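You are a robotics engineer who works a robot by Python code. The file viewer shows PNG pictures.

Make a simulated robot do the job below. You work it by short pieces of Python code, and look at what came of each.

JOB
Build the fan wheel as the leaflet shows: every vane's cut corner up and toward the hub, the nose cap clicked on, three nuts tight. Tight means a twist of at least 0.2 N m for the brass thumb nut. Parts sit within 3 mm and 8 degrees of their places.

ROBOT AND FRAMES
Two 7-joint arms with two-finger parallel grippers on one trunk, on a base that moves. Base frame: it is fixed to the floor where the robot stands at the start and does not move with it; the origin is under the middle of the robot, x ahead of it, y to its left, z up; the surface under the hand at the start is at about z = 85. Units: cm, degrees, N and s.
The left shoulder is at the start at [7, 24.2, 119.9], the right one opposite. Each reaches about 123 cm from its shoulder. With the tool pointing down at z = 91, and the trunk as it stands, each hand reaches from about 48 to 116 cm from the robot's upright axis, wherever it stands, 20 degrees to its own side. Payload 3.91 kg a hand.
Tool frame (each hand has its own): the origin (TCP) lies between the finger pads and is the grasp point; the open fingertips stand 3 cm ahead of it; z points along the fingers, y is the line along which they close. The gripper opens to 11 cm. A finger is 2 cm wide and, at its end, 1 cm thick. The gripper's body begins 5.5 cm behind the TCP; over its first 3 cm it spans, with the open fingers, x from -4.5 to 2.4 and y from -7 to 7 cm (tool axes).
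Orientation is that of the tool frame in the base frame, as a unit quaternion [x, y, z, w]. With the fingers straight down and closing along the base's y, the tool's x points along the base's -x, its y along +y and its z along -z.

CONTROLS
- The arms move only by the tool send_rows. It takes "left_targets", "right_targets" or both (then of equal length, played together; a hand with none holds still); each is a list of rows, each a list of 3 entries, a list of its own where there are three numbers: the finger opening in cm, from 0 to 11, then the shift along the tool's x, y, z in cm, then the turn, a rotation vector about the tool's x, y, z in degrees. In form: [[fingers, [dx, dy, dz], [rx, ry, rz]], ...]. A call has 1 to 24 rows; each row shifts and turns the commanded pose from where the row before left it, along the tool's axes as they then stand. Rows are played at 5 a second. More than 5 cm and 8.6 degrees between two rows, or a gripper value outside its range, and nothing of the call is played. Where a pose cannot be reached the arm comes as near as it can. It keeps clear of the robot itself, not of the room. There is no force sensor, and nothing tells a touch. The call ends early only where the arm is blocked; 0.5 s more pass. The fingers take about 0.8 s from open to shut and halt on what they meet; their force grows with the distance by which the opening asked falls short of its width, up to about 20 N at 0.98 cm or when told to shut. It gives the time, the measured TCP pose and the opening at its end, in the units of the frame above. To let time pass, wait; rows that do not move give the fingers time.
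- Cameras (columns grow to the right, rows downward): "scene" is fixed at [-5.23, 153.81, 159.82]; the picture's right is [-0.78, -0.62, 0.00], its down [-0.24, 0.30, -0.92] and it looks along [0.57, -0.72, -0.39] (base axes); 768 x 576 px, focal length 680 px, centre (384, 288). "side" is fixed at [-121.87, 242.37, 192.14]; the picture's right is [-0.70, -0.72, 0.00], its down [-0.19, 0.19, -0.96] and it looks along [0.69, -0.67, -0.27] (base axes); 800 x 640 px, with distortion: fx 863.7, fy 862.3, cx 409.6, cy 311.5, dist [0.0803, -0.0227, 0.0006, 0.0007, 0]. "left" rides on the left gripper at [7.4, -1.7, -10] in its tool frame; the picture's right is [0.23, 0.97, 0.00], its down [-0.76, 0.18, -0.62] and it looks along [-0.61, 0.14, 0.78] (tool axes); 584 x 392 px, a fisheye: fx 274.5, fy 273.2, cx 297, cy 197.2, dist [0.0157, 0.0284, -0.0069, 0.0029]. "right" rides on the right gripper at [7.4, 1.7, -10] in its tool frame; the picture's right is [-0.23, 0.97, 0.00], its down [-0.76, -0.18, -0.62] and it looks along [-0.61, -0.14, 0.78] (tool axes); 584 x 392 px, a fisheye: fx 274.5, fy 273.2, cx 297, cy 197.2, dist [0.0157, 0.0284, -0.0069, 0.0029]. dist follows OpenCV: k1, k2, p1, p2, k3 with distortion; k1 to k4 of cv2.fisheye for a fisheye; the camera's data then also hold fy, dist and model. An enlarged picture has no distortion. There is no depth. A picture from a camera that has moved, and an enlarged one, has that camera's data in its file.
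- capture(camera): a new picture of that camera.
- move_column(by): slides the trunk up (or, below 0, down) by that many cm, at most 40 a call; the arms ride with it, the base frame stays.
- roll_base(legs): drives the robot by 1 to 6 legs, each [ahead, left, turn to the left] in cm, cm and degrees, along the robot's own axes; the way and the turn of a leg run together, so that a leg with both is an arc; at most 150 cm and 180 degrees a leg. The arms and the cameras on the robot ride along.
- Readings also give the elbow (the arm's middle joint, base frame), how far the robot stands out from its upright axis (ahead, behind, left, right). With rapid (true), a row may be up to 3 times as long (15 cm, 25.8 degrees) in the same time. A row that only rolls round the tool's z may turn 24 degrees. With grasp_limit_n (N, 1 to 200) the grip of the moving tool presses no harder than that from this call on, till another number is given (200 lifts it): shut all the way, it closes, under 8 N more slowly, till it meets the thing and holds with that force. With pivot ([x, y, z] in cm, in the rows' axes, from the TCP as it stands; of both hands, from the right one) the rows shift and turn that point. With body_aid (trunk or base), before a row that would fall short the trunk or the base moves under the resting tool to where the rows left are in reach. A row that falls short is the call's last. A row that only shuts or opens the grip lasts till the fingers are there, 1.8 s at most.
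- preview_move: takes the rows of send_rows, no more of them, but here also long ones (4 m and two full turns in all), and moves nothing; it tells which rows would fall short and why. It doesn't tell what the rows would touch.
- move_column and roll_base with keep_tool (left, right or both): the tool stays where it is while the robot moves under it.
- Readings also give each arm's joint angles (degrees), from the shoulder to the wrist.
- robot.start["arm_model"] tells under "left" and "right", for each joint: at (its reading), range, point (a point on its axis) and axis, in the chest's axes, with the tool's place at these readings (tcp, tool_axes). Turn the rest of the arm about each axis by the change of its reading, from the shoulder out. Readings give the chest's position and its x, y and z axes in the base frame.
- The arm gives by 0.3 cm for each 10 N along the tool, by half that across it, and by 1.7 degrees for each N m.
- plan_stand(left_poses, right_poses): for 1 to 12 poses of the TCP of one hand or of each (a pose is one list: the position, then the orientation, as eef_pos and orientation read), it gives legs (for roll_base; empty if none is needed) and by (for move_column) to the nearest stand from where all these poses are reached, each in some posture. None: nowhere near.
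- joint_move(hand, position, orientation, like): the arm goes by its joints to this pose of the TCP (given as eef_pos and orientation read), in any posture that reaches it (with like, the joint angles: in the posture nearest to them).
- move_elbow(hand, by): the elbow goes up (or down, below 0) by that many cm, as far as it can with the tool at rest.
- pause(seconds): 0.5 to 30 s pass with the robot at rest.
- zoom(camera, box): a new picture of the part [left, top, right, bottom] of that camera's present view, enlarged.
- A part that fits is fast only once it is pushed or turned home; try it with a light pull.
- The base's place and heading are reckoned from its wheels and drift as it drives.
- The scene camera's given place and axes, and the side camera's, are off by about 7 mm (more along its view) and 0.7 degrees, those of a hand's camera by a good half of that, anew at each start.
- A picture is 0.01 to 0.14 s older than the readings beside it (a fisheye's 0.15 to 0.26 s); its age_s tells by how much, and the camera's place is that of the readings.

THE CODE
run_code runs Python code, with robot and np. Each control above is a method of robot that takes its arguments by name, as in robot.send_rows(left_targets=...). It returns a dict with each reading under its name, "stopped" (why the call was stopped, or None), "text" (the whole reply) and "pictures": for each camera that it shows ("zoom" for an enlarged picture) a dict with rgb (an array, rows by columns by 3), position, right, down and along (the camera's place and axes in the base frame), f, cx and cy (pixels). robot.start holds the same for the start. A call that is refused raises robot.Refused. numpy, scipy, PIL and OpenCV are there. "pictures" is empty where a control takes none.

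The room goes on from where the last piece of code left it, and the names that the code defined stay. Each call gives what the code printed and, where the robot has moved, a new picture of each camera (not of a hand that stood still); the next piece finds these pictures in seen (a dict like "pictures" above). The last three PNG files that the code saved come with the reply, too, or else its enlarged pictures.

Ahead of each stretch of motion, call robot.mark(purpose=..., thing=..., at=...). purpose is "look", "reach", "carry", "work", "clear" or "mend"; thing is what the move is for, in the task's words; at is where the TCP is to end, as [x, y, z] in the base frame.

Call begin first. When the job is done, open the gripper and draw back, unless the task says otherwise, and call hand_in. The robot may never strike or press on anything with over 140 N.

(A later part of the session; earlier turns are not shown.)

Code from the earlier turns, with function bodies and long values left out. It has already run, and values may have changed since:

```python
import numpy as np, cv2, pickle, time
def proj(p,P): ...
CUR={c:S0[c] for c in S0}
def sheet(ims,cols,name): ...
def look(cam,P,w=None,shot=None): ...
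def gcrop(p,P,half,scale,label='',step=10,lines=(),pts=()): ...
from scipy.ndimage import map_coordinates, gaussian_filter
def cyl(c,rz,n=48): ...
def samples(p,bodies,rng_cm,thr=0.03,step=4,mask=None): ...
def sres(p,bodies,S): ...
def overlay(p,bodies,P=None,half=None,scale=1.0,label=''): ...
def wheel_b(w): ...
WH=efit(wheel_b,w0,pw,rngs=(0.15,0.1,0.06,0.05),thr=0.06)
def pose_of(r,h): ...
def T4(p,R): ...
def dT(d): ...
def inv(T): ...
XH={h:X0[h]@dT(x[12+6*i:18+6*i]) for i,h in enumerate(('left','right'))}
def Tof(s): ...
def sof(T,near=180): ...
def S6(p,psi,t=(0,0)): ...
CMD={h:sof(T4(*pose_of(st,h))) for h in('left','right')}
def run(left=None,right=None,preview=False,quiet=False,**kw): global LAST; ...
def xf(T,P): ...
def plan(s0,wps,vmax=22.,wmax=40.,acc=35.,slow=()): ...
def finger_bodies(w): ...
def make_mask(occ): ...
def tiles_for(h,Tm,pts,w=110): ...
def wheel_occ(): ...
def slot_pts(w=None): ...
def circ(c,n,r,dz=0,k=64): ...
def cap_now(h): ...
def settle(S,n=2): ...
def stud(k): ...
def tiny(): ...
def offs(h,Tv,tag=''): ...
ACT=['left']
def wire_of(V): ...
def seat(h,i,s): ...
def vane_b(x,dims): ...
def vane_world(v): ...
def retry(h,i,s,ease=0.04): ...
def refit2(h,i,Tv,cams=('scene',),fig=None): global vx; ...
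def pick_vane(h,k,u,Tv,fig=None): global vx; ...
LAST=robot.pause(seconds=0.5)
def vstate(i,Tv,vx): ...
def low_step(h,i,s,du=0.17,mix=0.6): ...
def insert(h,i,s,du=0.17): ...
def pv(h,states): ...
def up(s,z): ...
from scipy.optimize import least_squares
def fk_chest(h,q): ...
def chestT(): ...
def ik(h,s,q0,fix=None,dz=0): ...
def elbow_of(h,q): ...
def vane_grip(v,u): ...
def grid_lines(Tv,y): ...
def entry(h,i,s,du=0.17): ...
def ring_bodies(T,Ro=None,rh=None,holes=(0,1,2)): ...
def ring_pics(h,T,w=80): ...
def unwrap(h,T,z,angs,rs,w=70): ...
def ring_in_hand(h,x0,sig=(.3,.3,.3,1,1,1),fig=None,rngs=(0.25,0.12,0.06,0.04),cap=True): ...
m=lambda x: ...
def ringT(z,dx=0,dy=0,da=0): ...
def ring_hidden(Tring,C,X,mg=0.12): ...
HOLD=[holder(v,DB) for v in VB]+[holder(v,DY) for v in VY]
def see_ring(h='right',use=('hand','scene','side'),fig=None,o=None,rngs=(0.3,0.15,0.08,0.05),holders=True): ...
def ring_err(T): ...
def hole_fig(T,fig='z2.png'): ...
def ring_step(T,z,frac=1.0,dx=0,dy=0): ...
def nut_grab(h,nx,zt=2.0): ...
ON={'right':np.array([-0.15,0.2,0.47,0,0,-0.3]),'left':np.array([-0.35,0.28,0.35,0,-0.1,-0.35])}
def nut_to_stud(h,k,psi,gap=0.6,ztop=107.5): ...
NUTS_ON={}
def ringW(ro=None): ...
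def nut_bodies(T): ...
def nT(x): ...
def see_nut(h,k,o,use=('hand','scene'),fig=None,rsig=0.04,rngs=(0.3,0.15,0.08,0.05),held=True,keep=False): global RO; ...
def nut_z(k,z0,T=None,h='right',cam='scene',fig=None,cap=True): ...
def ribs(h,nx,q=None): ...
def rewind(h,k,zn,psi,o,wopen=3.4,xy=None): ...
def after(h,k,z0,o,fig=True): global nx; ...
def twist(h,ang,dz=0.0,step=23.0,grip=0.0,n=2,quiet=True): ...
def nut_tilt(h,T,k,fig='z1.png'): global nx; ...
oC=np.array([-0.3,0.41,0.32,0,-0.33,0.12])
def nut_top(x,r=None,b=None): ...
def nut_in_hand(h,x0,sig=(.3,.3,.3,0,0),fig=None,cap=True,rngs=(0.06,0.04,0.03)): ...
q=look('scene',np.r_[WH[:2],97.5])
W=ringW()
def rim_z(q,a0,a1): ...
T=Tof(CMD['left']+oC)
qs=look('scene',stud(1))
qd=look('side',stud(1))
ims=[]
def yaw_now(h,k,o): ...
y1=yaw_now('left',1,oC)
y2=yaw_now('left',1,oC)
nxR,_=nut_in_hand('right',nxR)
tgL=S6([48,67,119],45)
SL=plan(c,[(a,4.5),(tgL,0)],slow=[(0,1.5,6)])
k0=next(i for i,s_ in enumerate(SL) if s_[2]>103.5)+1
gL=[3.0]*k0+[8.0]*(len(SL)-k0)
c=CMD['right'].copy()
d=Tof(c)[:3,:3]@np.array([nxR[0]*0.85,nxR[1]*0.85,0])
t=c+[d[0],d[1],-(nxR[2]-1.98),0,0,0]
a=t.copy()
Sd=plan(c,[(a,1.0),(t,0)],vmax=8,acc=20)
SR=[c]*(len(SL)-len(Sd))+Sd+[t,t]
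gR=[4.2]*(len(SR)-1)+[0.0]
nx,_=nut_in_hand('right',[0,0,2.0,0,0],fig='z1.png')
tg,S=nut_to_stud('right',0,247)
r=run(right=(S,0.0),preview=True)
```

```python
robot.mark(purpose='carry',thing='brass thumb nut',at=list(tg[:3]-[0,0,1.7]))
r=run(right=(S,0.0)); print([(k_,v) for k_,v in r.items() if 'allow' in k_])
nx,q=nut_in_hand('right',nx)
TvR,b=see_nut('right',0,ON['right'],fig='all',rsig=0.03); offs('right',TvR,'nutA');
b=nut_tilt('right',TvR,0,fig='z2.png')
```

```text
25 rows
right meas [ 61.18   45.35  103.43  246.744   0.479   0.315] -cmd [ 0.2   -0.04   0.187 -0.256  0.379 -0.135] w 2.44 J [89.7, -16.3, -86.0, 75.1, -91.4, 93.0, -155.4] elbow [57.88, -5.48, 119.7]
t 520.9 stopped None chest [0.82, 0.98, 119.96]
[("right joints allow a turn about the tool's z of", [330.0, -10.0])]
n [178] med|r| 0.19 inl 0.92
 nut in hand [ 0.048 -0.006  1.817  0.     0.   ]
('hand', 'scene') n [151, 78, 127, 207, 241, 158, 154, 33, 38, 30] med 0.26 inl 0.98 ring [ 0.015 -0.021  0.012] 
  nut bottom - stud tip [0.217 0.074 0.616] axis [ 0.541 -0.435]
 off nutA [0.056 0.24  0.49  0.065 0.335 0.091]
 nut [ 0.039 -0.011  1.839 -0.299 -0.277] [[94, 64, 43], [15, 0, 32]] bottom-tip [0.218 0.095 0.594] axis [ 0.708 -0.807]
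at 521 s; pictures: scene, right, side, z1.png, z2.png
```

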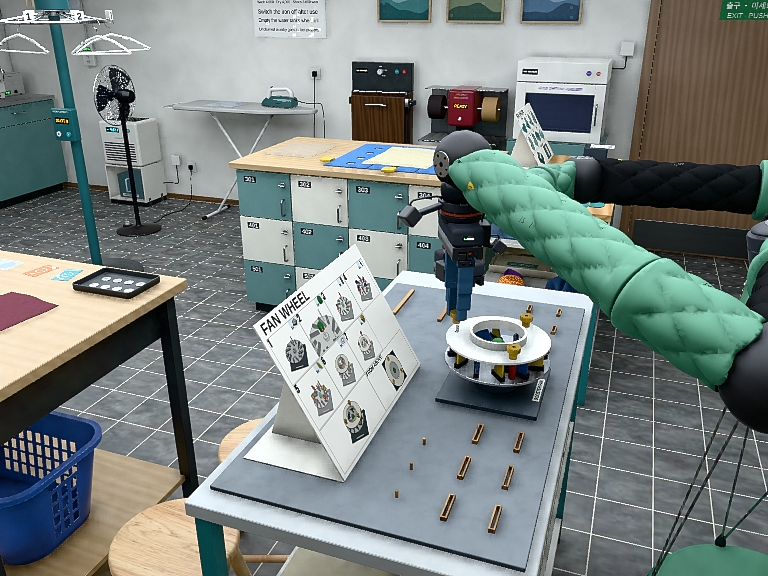

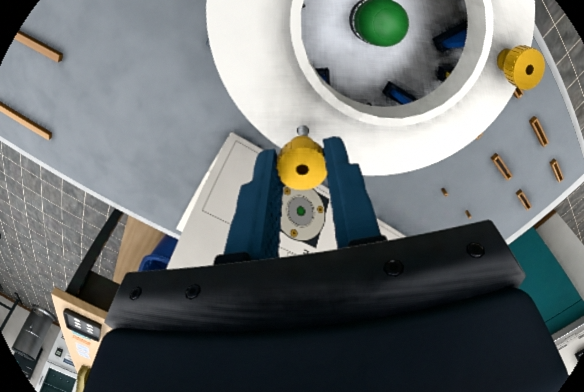

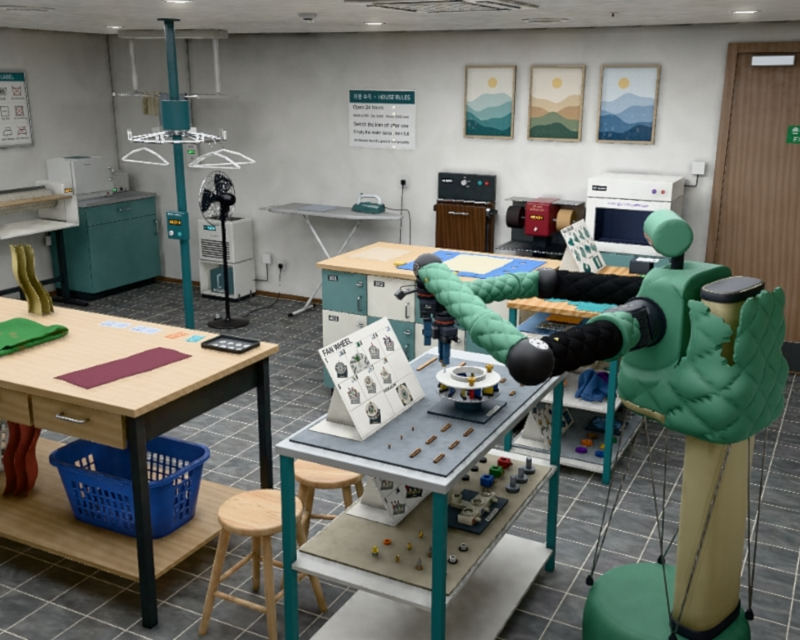

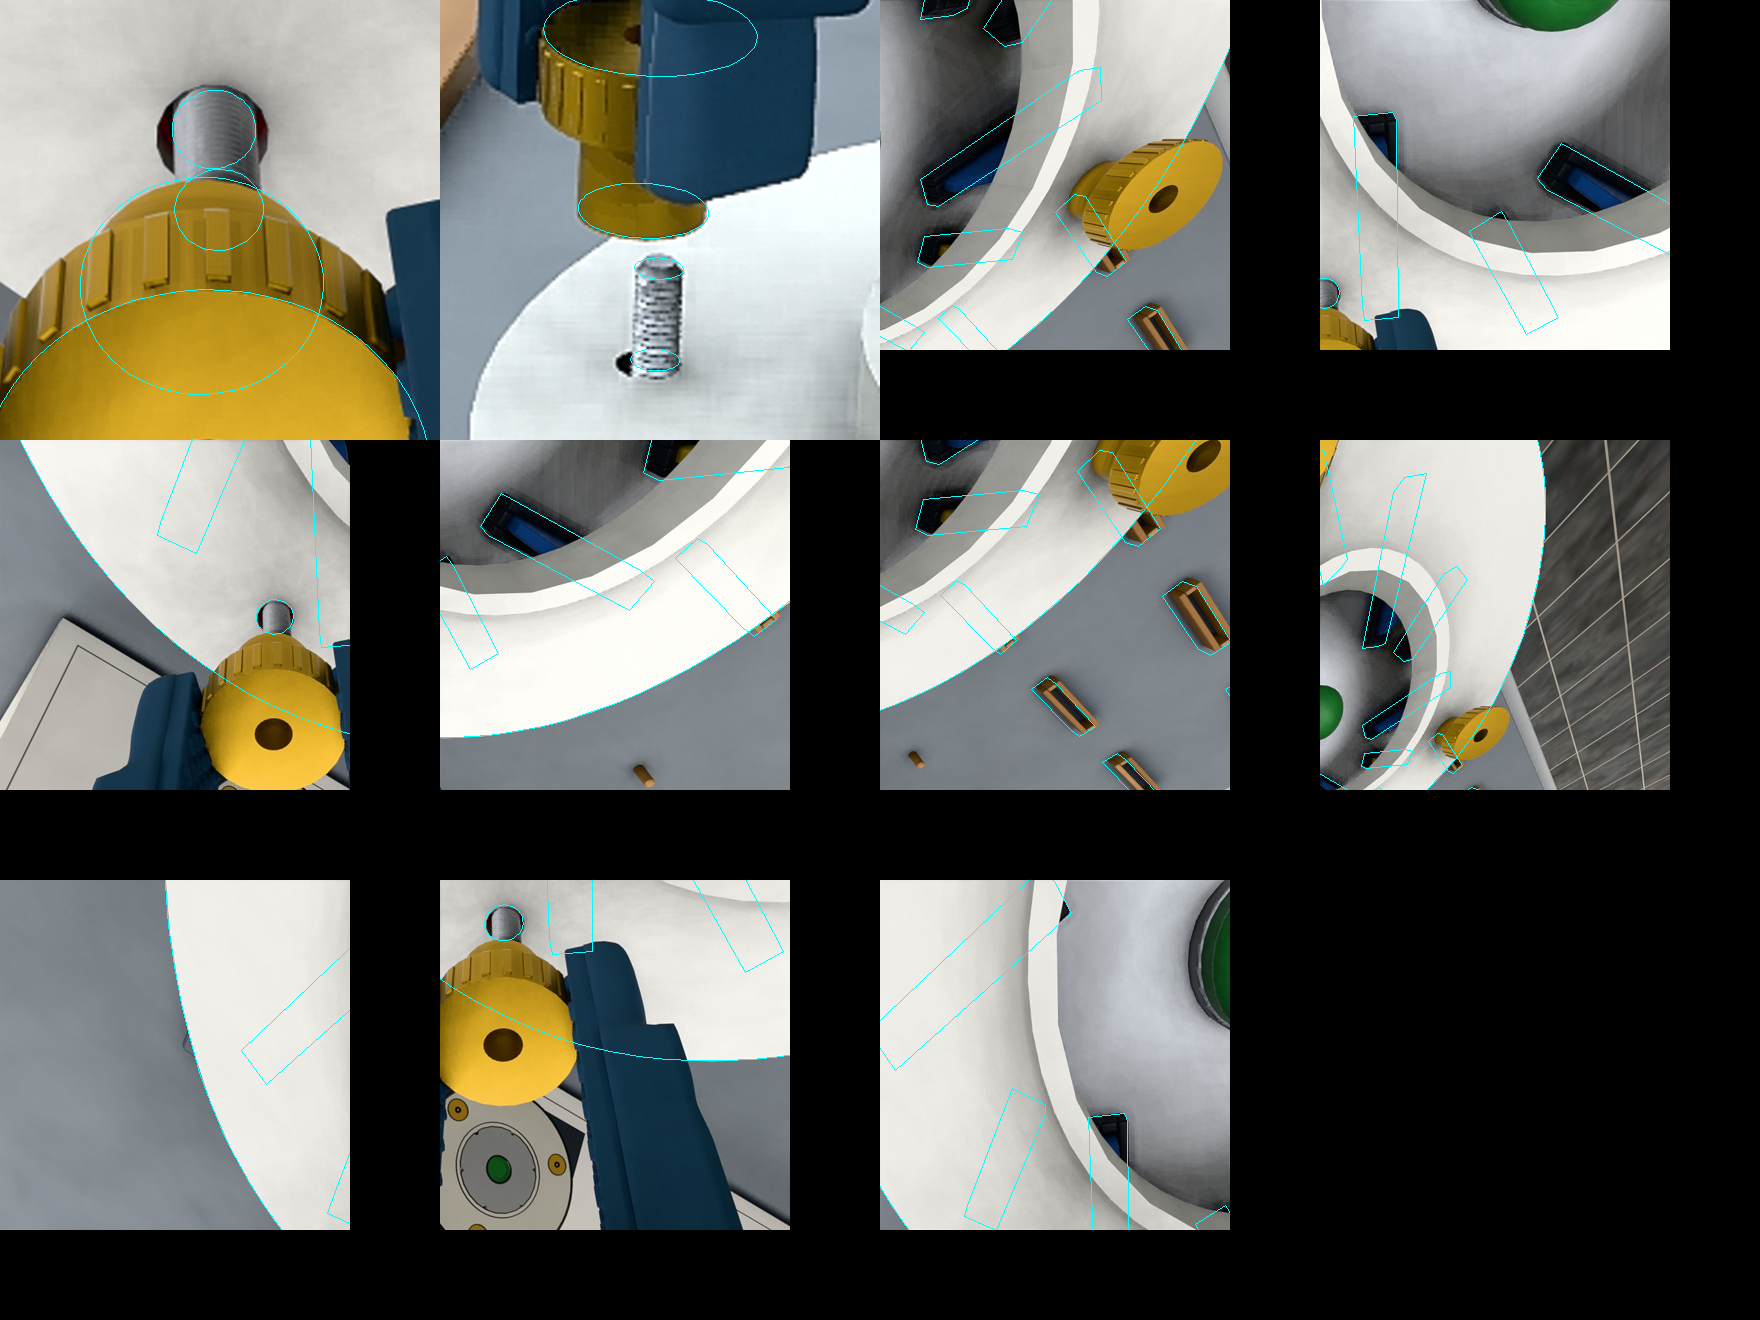

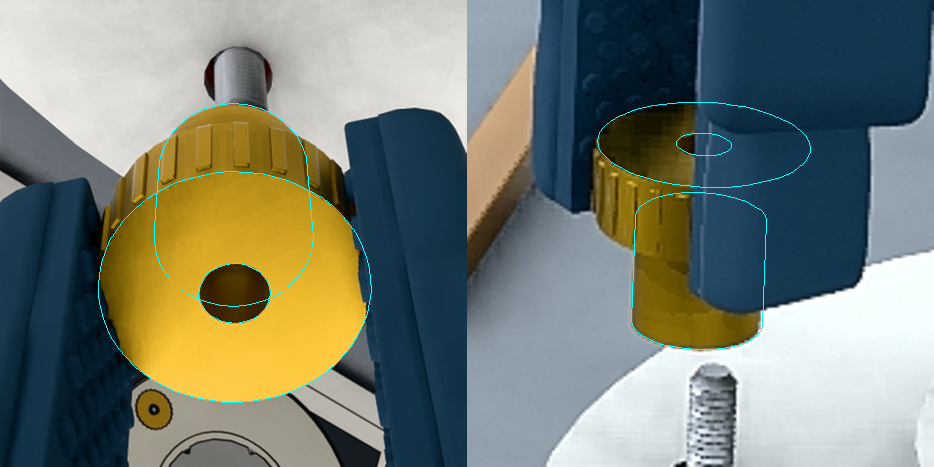

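```python
oA=sof(TvR,247)-CMD['right']; c=CMD['right'].copy()
ax=np.degrees((TvR@nT(nx))[:2,2]); s1=sof(TvR,247); s1[4]+=ax[1]*0.55; s1[5]-=ax[0]*0.65
b1=xf(Tof(s1)@nT(nx),[0,0,-2.4])-stud(0); s1[:3]+=np.array([0,0,0.12])-b1; d=s1-sof(TvR,247); d[:2]+=0.3*b[:2]; print(d)
robot.mark(purpose='work',thing='brass thumb nut',at=list(c[:3]-[0,0,1.8]))
r=run(right=(settle([c+d*k for k in(0.35,0.75,1)],3),0.0))
TvR,b=see_nut('right',0,oA,fig=True,rsig=0.03); offs('right',TvR,'nutA low');
```

```text
[-0.187 -0.034 -0.474  0.    -0.444 -0.46 ]
6 rows
right meas [ 61.     45.32  103.02  246.744   0.096   0.063] -cmd [ 0.207 -0.036  0.251 -0.256  0.439  0.073] w 2.44 J [89.6, -16.4, -86.4, 75.3, -91.6, 93.1, -155.2] elbow [57.78, -5.41, 119.97]
t 522.2 stopped None chest [0.82, 0.98, 119.96]
('hand', 'scene') n [195, 84, 115, 305, 63, 169, 154, 40, 30] med 0.22 inl 0.99 ring [ 0.043  0.045 -0.044] 
  nut bottom - stud tip [0.053 0.021 0.145] axis [ 0.187 -0.381]
 off nutA low [ 0.039  0.231  0.515 -0.331  0.352  0.032]
at 522 s; pictures: scene, right, side, z1.png
```

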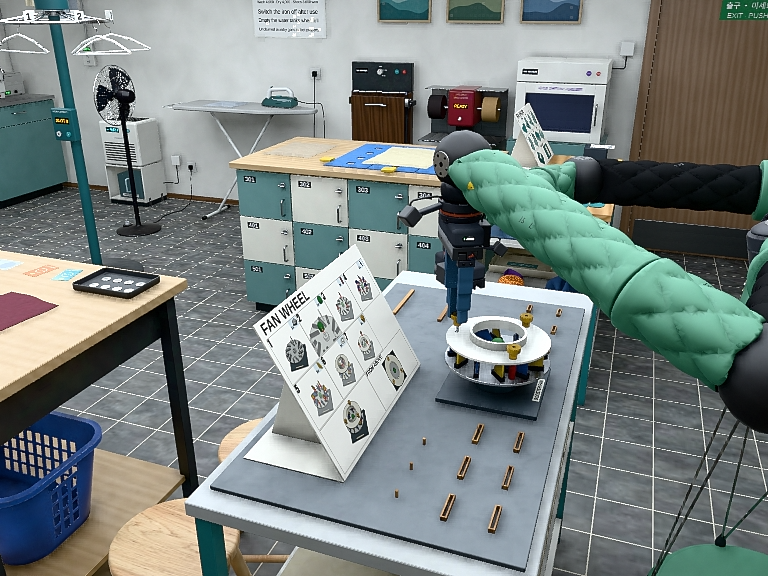

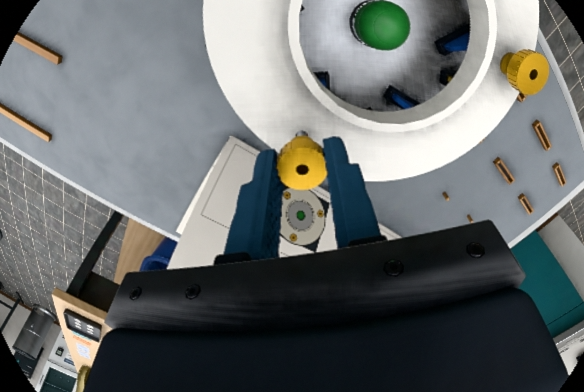

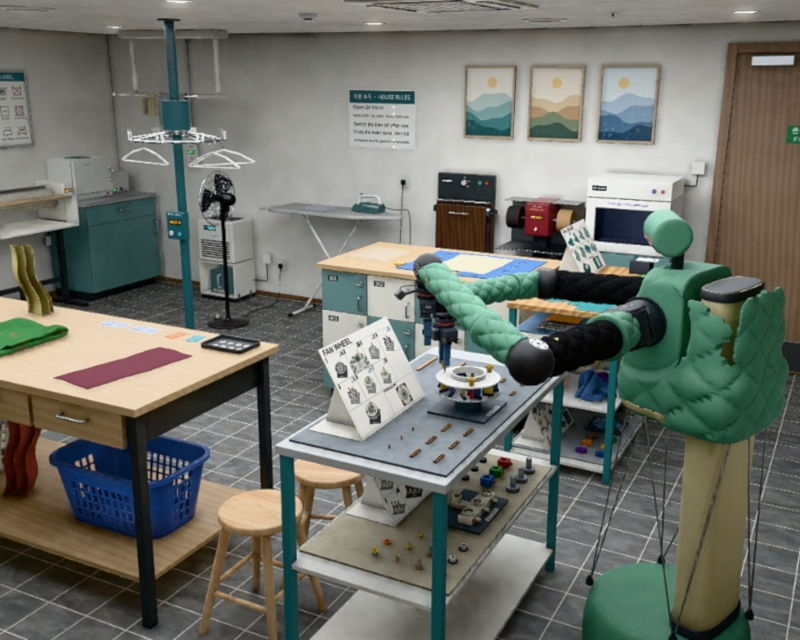

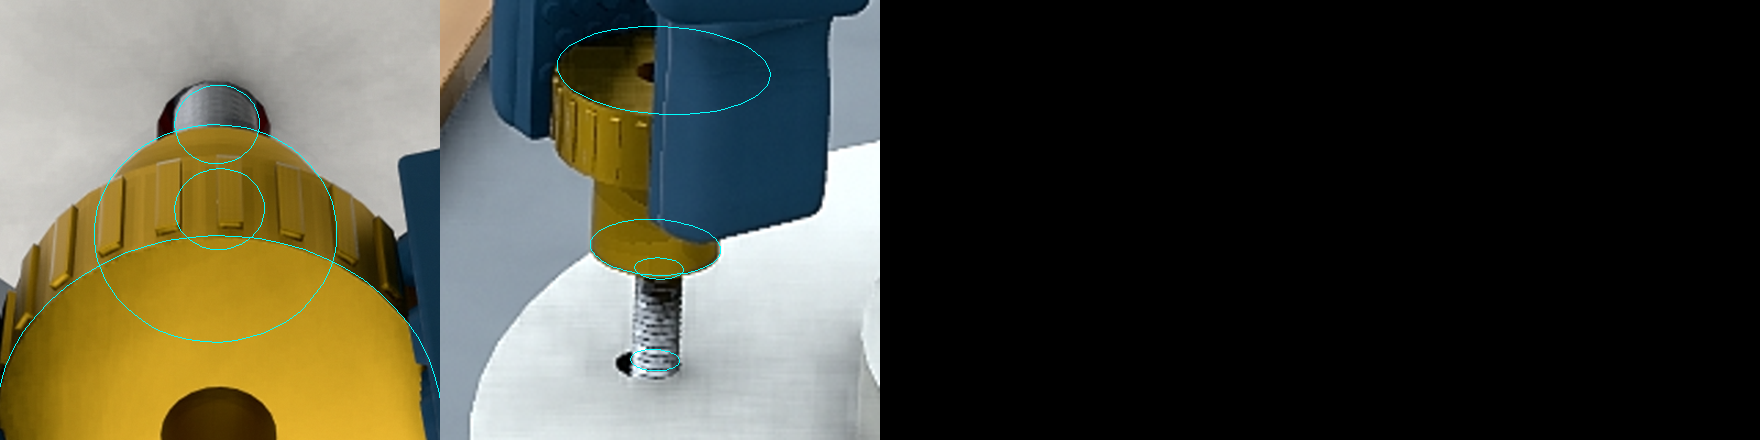

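```python
oA=sof(TvR,247)-CMD['right']
c=CMD['right'].copy(); lat=np.array([-0.035,-0.015,0,0,0,0]); dz=np.array([0,0,-0.55,0,0,0])
r=run(right=(settle([c+lat*a+dz*b_ for a,b_ in((0.7,0.15),(1,0.35),(1,0.58),(1,0.82),(1,1))],2),0.0))
TvR,b=see_nut('right',0,oA,fig=True,rsig=0.03); offs('right',TvR,'nutA in');
```

```text
7 rows
right meas [ 60.95   45.42  102.59  246.744   0.033   0.159] -cmd [ 0.192  0.079  0.371 -0.256  0.376  0.169] w 2.42 J [89.4, -16.4, -86.7, 75.2, -91.8, 92.8, -155.2] elbow [57.43, -5.65, 119.65]
t 523.7 stopped None chest [0.81, 0.96, 119.96]
('hand', 'scene') n [200, 213, 15, 36, 166, 337, 166, 101, 26] med 0.23 inl 0.99 ring [ 0.039  0.057 -0.059] 
  nut bottom - stud tip [ 0.039  0.057 -0.379] axis [ 0.195 -0.398]
 off nutA in [ 0.06   0.281  0.541 -0.317  0.369  0.04 ]
at 524 s; pictures: scene, right, side, z1.png
```

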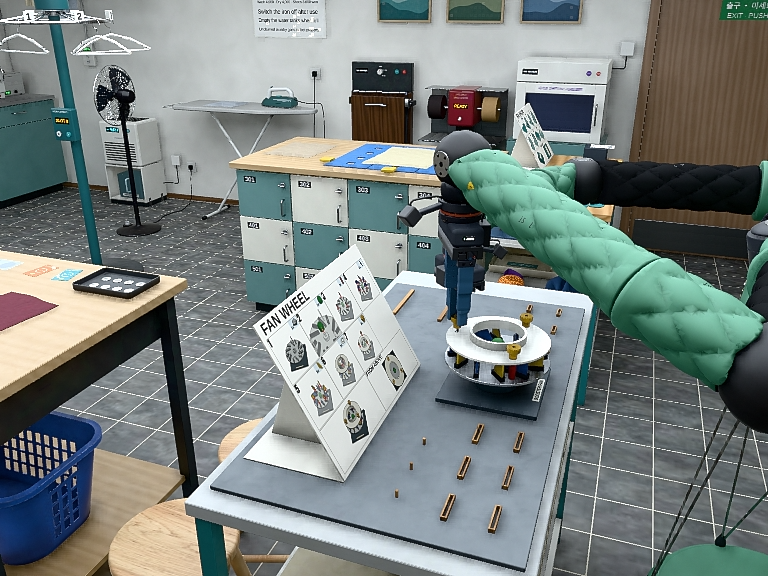

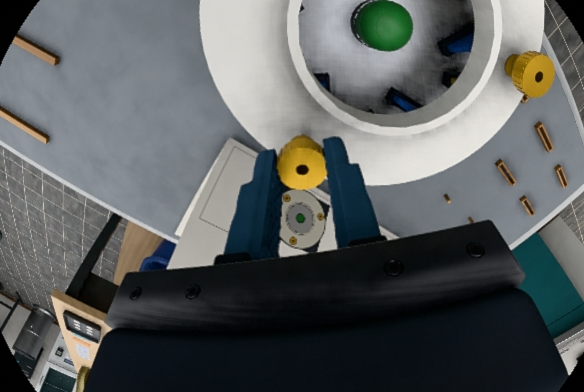

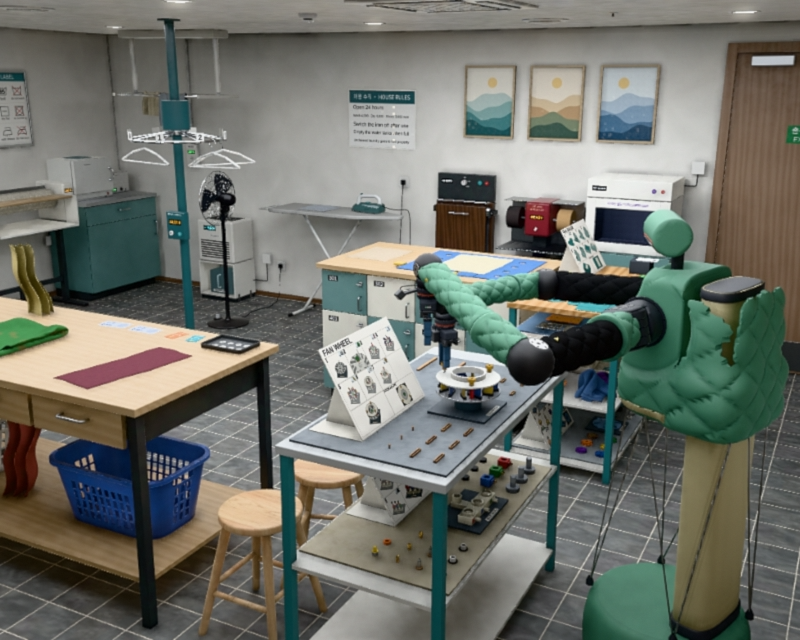

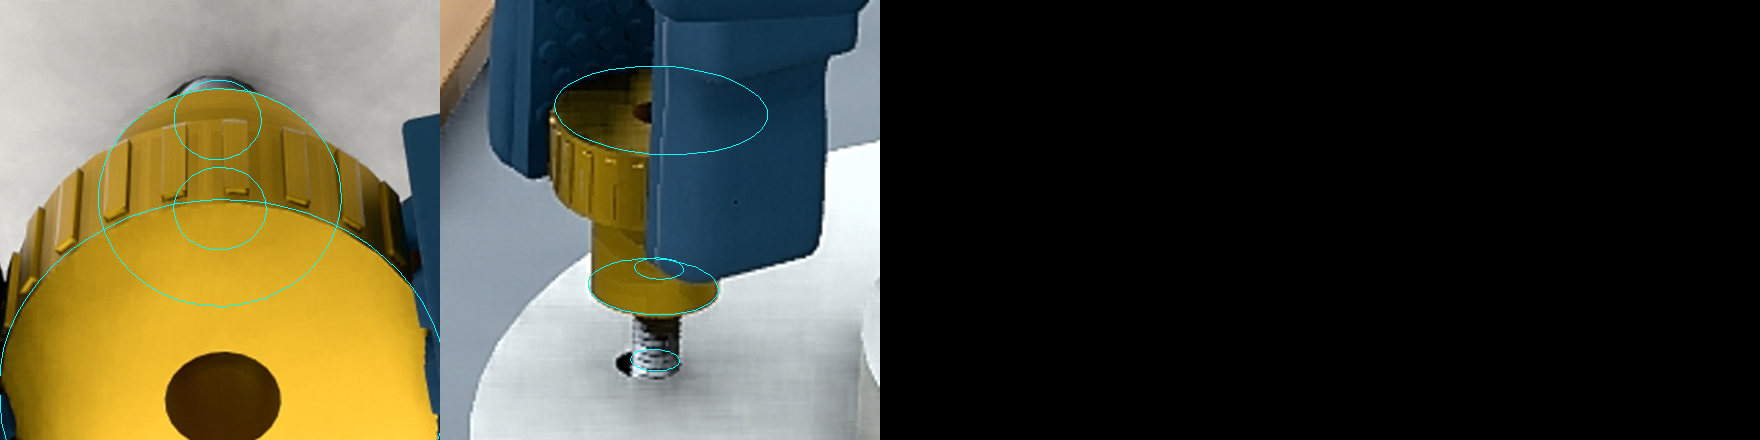

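```python
c=CMD['right'].copy(); d=np.array([-0.03,-0.045,-0.68-0.16,0,0,0])
r=run(right=(settle([c+d*k for k in(0.2,0.42,0.64,0.82,0.93,1)],2),0.0))
oA=np.array([0.03,0.25,0.45,0,0.35,0.04]); RO=np.array([0.04,0.055,-0.02])
zA,ph=after('right',0,100.25,oA,fig=False)
assert 100.15<zA<100.36
r=twist('right',320,0.0,quiet=False); assert not r['stopped']
zA,ph=after('right',0,zA-0.09,oA)
```

```text
8 rows
right meas [ 61.01   45.21  101.78  246.744   0.096   0.063] -cmd [ 0.282 -0.086  0.401 -0.256  0.439  0.073] w 2.36 J [89.0, -16.3, -87.1, 75.5, -92.1, 92.4, -155.1] elbow [57.89, -5.51, 119.04]
t 525.4 stopped None chest [0.79, 0.95, 119.97]
n [170] med|r| 0.14 inl 0.96
 nut in hand [-0.002 -0.01   1.885  0.     0.   ]
 nut top z 100.236 side -0.041  gap to ring 0.356  n 34
 knurl phase in hand 14.2 (amp 8.8 dz 0.06)
 w 2.36 z offset 0.7420782540683035 yaw lag -0.255595230372478
18 rows
right meas [ 60.89   45.41  101.81  -73.167  -0.16   -0.024] -cmd [ 0.162  0.114  0.431 -0.167  0.183 -0.014] w 2.36 J [84.1, -16.7, -82.0, 75.6, -98.4, 97.5, 164.5] elbow [57.56, -5.1, 115.19]
t 529.1 stopped None chest [0.81, 0.91, 119.76]
n [172] med|r| 0.14 inl 0.96
 nut in hand [-0.01  -0.01   1.877  0.     0.   ]
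 nut top z 100.148 side -0.023  gap to ring 0.268  n 63
 knurl phase in hand 5.9 (amp 10.6 dz 0.14)
 w 2.36 z offset 0.645952454933493 yaw lag -0.16684227113388772
at 529 s; pictures: scene, right, side, z1.png
```

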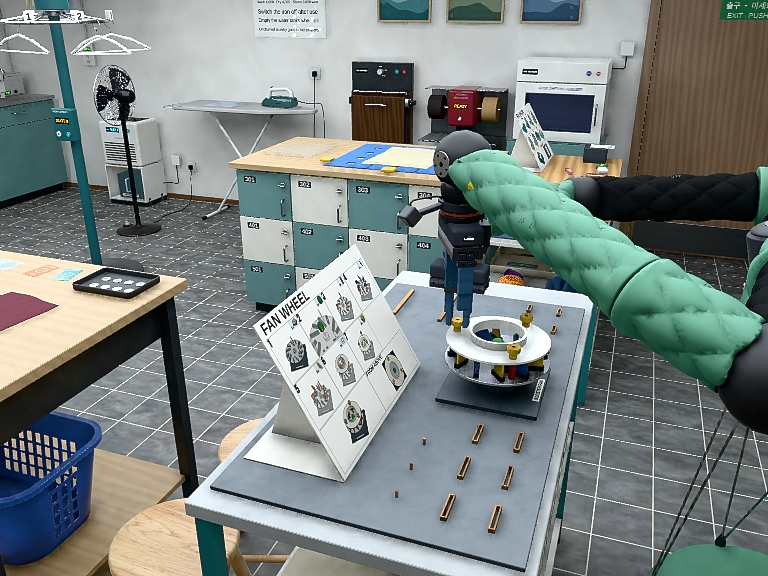

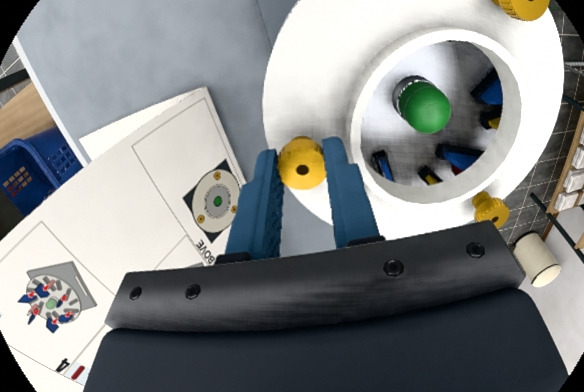

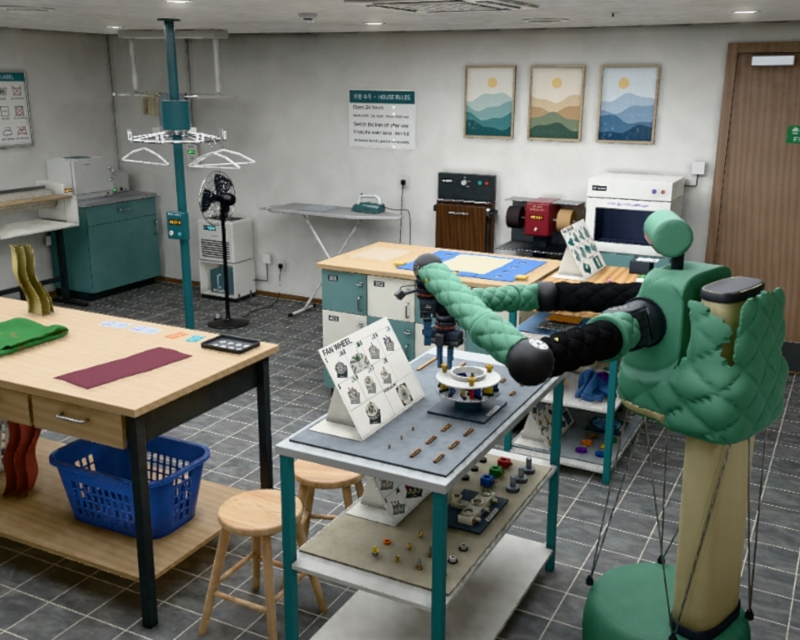

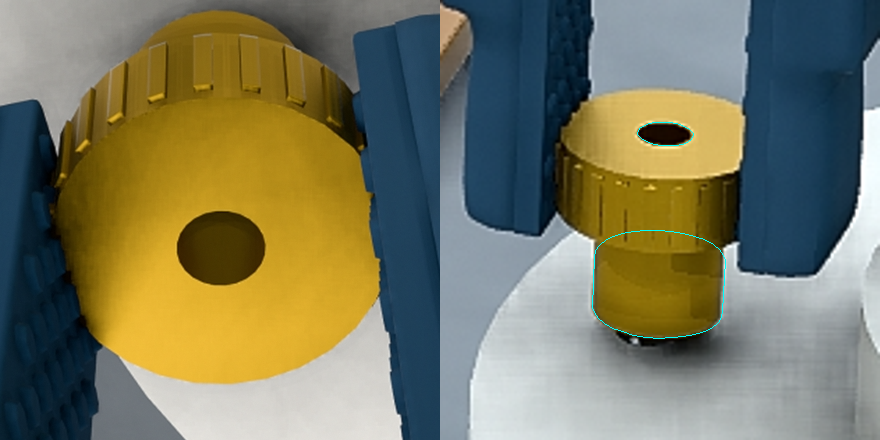

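```python
def rewind(h,k,zn,psi,o,wopen=3.4,w0=2.9):
    c=CMD[h].copy(); zg=zn+2.0-o[2]; zl=max(zg,102.45-o[2],c[2]); t=c.copy(); t[2]=zg; t[3]=psi; t[:2]=stud(k)[:2]-o[:2]
    c1=c.copy(); c1[2]=max(c[2],zn+nx[2]-o[2]); a=c.copy(); a[2]=zl; a[:2]=t[:2]; a2=a.copy(); a2[3]+=8; b=t.copy(); b[2]=zl; b[3]-=8
    n=int(np.ceil((b[3]-a2[3])/23.5)); S=[c1,c1+[0,0,0.02,0,0,0],a,a2]+[a2+(b-a2)*(i+1)/n for i in range(n)]+[t,t,t]
    return run(**{h:(S,[w0]*3+[wopen]*(len(S)-4)+[0.0])},quiet=True)
for i in range(3):
    r=rewind('right',0,zA,242,oA); assert not r['stopped']
    r=twist('right',315,-0.08); assert not r['stopped']
    z_=zA; zA,ph=after('right',0,zA-0.0875,oA)
    if not 0.05<z_-zA<0.13: print('CHECK'); break
```

```text
n [177] med|r| 0.16 inl 0.98
 nut in hand [-0.066 -0.01   2.098  0.     0.   ]
 nut top z 100.065 side -0.017  gap to ring 0.185  n 67
 knurl phase in hand 6.3 (amp 9.3 dz 0.14)
 w 2.32 z offset 0.5455406239281899 yaw lag -0.4190680551396895
n [172] med|r| 0.19 inl 0.97
 nut in hand [-0.043 -0.008  2.098  0.     0.   ]
 nut top z 99.983 side -0.016  gap to ring 0.103  n 67
 knurl phase in hand 6.7 (amp 9.6 dz 0.14)
 w 2.35 z offset 0.5453547193696124 yaw lag -0.3271849399506266
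n [176] med|r| 0.21 inl 0.98
 nut in hand [-0.125 -0.006  2.088  0.     0.   ]
 nut top z 99.901 side -0.010  gap to ring 0.021  n 68
 knurl phase in hand 6.5 (amp 9.0 dz 0.14)
 w 2.35 z offset 0.5368979103503619 yaw lag -0.16684227113390193
at 554 s; pictures: scene, side, z1.png
```

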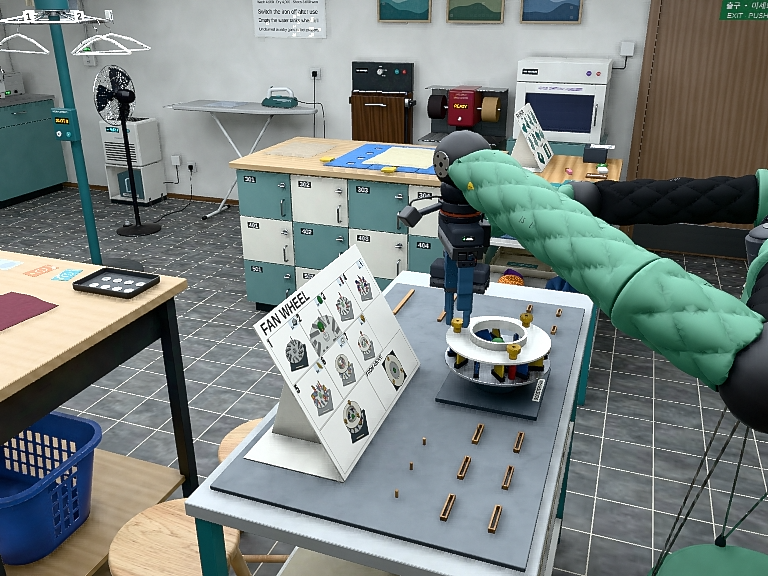

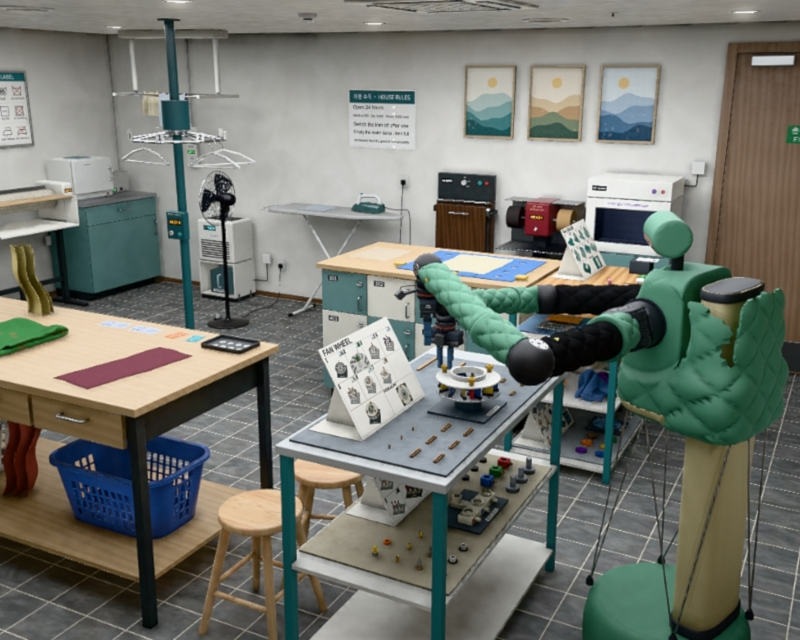

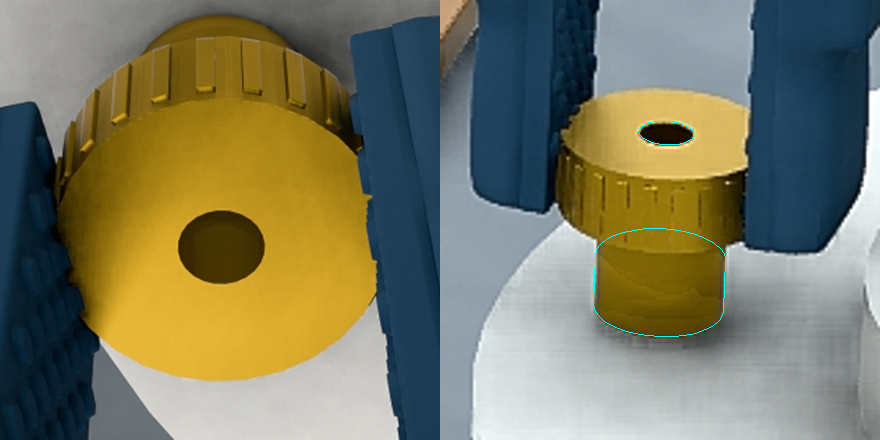

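```python
oA[2]=0.53
r=rewind('right',0,zA,242,oA); assert not r['stopped']
r=twist('right',185,-0.045); zA,ph=after('right',0,99.86,oA)
```

```text
n [174] med|r| 0.16 inl 0.98
 nut in hand [-0.08  -0.016  2.009  0.     0.   ]
 nut top z 99.872 side -0.038  gap to ring -0.008  n 35
 knurl phase in hand 6.9 (amp 9.6 dz 0.13)
 w 2.33 z offset 0.5541601638040277 yaw lag 0.12943638870725493
at 562 s; pictures: scene, right, side, z1.png
```

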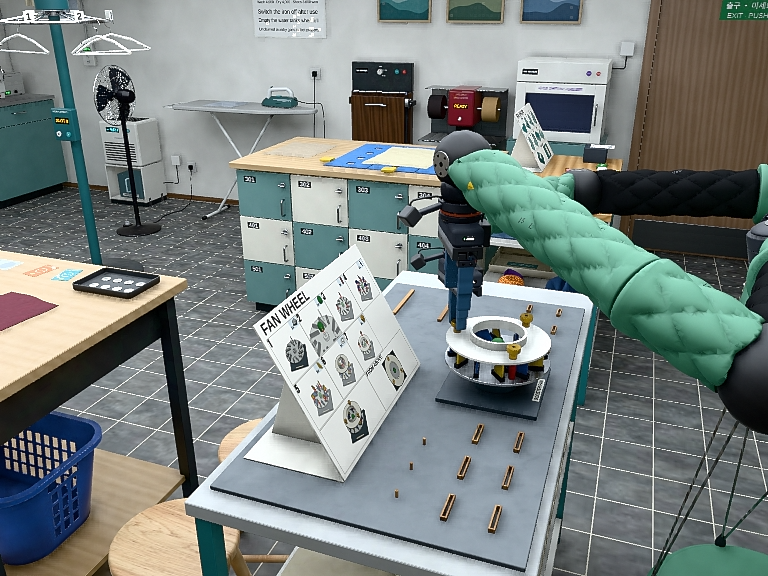

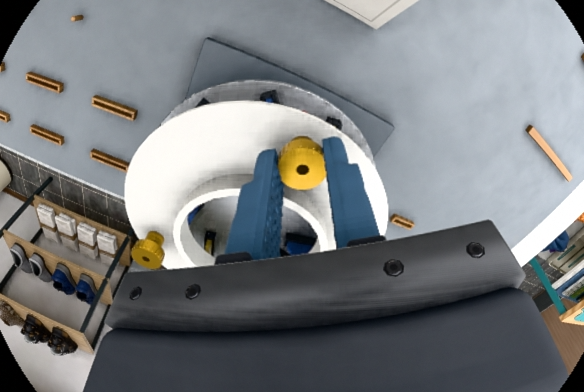

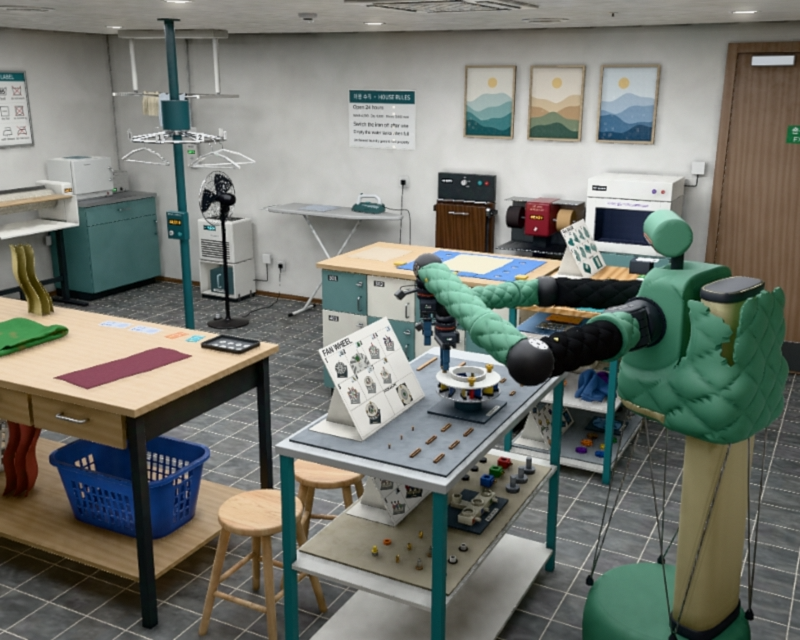

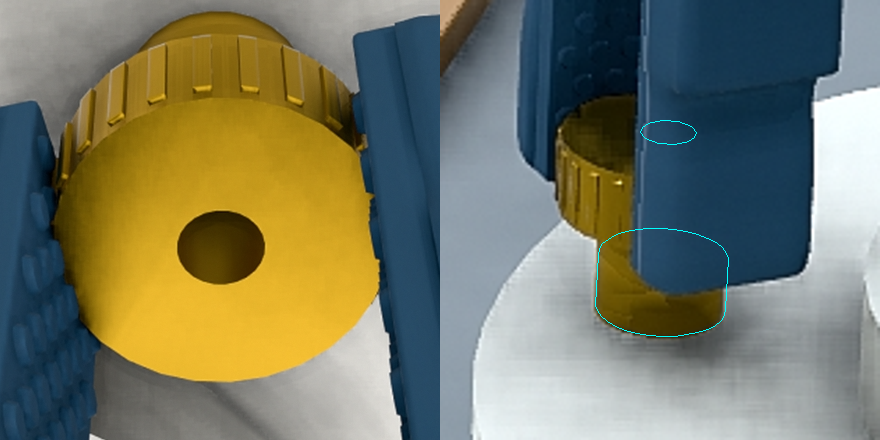

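```python
r=twist('right',22.5,0,step=8); zA,ph=after('right',0,99.87,oA)
```

```text
n [165] med|r| 0.16 inl 0.96
 nut in hand [-0.002 -0.006  2.001  0.     0.   ]
 nut top z 99.871 side -0.013  gap to ring -0.009  n 26
 knurl phase in hand 4.8 (amp 10.8 dz 0.13)
 w 2.56 z offset 0.545314013668289 yaw lag 0.050840551729919525
at 563 s; pictures: scene, right, side, z1.png
```

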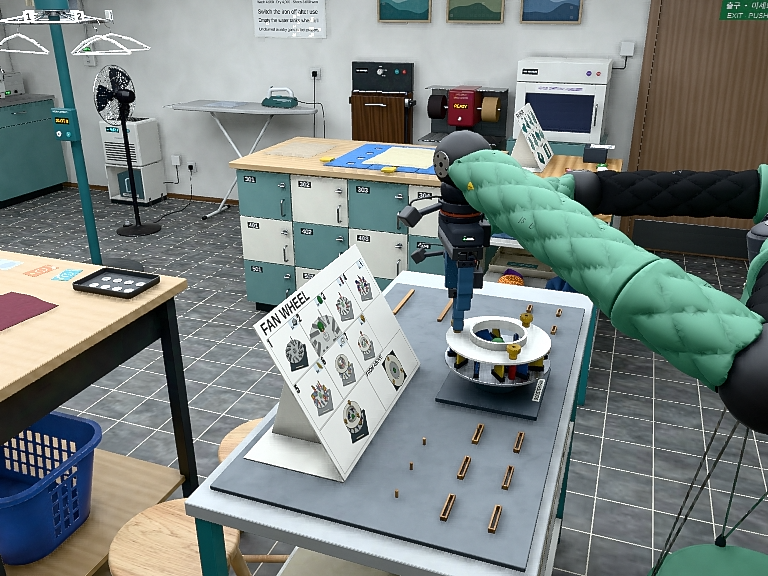

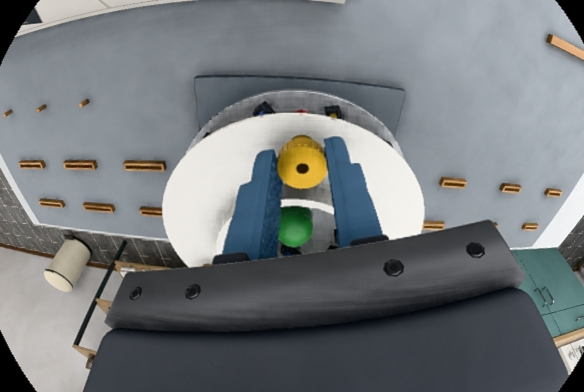

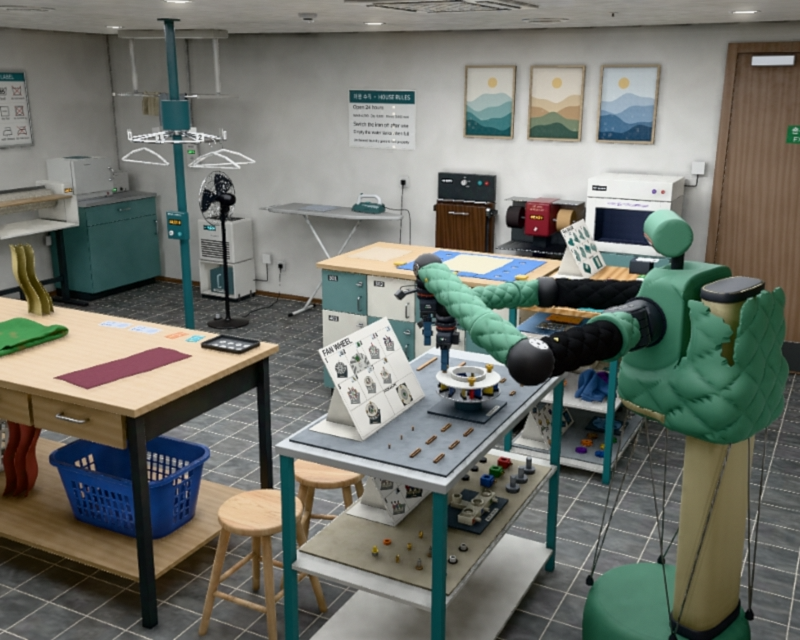

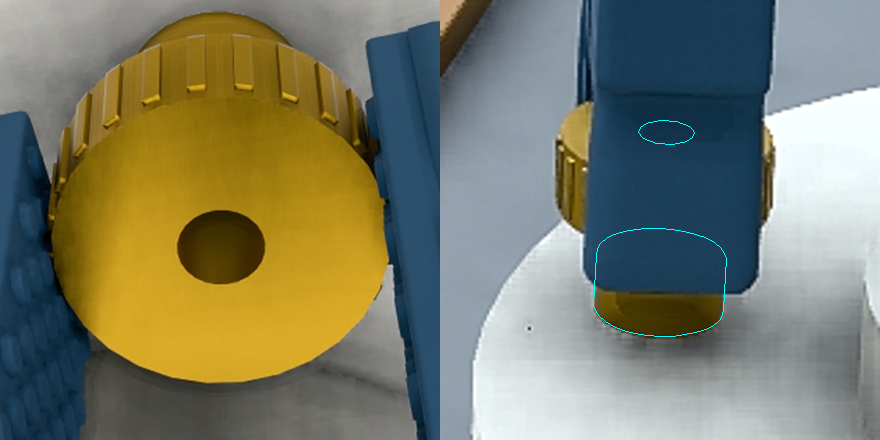

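```python
def yaw_abs(h,k,o):
    T,_=see_nut(h,k,o,use=('hand',),rsig=0.02,rngs=(0.25,0.12,0.06,0.04)); y=sof(T,CMD[h][3])[3]
    fk=sof(chestT()@fk_chest(h,LAST[h+'_joint angles']),CMD[h][3])[3]
    print('  cmd %.2f vision-cmd %.3f reading-cmd %.3f joints-cmd %.3f'%(CMD[h][3],y-CMD[h][3],sof(T4(*pose_of(LAST,h)),CMD[h][3])[3]-CMD[h][3],fk-CMD[h][3]),'J7',LAST[h+'_joint angles'][6],'w',LAST[h+'_grip_width']); return y
Y=[yaw_abs('right',0,oA)]
c=CMD['right'].copy(); r=run(right=(settle([c-[0,0,0,1.5*k,0,0] for k in(0.2,0.4,0.6,0.75,0.9,1)],1),0.0),quiet=True)
Y.append(yaw_abs('right',0,oA)); print('hand turned',Y[0]-Y[1],'of 1.5'); tiny()
```

```text
('hand',) n [167, 249, 169, 150, 176, 0] med 0.40 inl 0.98 ring [0.256 0.022 0.529] 
  nut bottom - stud tip [ 0.179 -0.005 -0.578] axis [-1.377  0.046]
  cmd 34.50 vision-cmd 0.704 reading-cmd 0.051 joints-cmd 0.070 J7 57.0 w 2.56
('hand',) n [217, 170, 163, 63, 146] med 0.35 inl 0.99 ring [0.158 0.117 0.212] 
  nut bottom - stud tip [ 0.084  0.112 -0.89 ] axis [-0.845  0.62 ]
  cmd 33.00 vision-cmd 0.908 reading-cmd 0.102 joints-cmd 0.067 J7 58.5 w 2.56
hand turned 1.2962378197692672 of 1.5
at 564 s; pictures: scene, side, z1.png
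```

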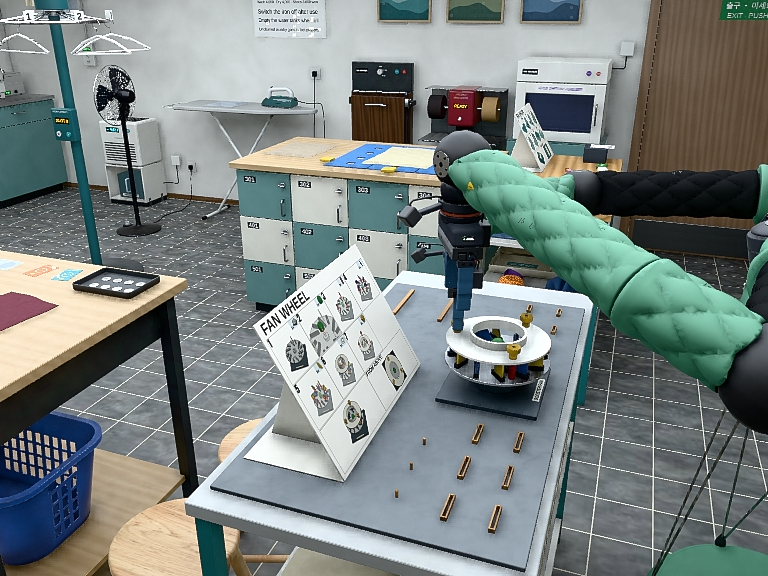

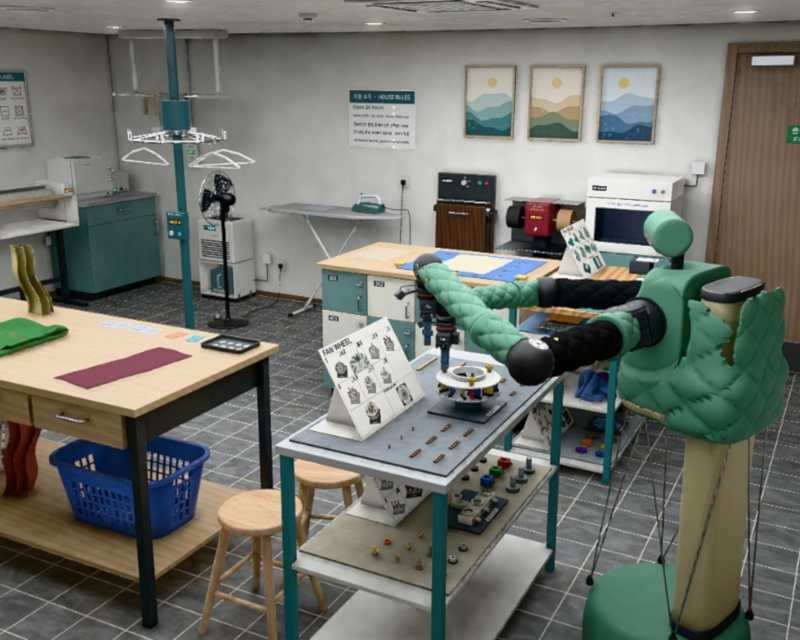

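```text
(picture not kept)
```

```python
def pose_wide(h,k,o,fig=None):
    cap_now(h); Tm=Tof(CMD[h]+o); w=LAST[h+'_grip_width']; C=xf(Tm,XH[h][:3,3]); W=ringW()
    stat=wheel_b(WH)+HOLD+[(xf(W,cyl([0,0],[(10.4,0)],96)),'light')]
    pts=np.vstack([slot_pts()]+[b[0].mean(0) for b in HOLD]); pts=np.array([p for p in pts if not ring_hidden(W,C,p,-0.1)])
    pts=np.vstack([pts,xf(W,circ([0,0,0],[0,0,1],10.4,k=16)[:-1])]); hp=tiles_for(h,Tm,pts,100)
    x=np.zeros(6); sig=np.array([.3,.3,.15,.3,.3,1.0]); mh=lambda x:[(xf(inv(Tm@dT(x)),b[0]),)+tuple(b[1:]) for b in stat]
    nuts=[b[0] for j in range(3) for b in nut_bodies(T4([*stud(j)[:2],99.88],np.eye(3)))]
    for rg in(0.45,0.25,0.12,0.07):
        Ti=inv(Tm@dT(x)); Trt=Ti@W; m0=make_mask(finger_bodies(w)+[xf(Ti,V) for V in wheel_occ()+nuts])
        mk=lambda p,X,m:ring_hidden(Trt,p['position'],X) or m0(p,X,m)
        B=mh(x); SH=[samples(p,B,rg,0.04,mask=mk) for p in hp]
        f=lambda y:np.concatenate([sres(p,mh(y),S) for p,S in zip(hp,SH) if len(S)]+[y/sig*3])
        x=least_squares(f,x,loss='cauchy',f_scale=max(1.0,rg*12)).x
    r=f(x)[:-6]; T=Tm@dT(x); print('n',[len(S) for S in SH],'med %.2f inl %.2f'%(np.median(np.abs(r)),np.mean(np.abs(r)<1.5)),'vision-cmd',sof(T,CMD[h][3])-CMD[h],'J7',LAST[h+'_joint angles'][6])
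    if fig: sheet([overlay(p,mh(x),scale=0.5) for p in hp],5,fig)
    return T
T1=pose_wide('right',0,oA,'z1.png')
robot.mark(purpose='clear',thing='brass thumb nut',at=list(CMD['right'][:3]))
c=CMD['right'].copy(); r=run(right=([c,c,c],3.3),quiet=True)
T2=pose_wide('right',0,oA); sb=sof(T1,33)[3]-sof(T2,33)[3]; print('spring-back %.2f deg -> %.2f N m'%(sb,sb/1.7))
```

```text
n [200, 303, 73, 282, 165, 187, 0, 137] med 0.51 inl 0.86 vision-cmd [-0.033  0.254  0.821  0.424  0.307 -0.493] J7 58.5
n [204, 304, 74, 284, 170, 178, 0, 139] med 0.49 inl 0.85 vision-cmd [ 0.011  0.12   0.847  0.065  0.536 -0.726] J7 58.5
spring-back 0.36 deg -> 0.21 N m
at 565 s; pictures: scene, right, side, z1.png
```

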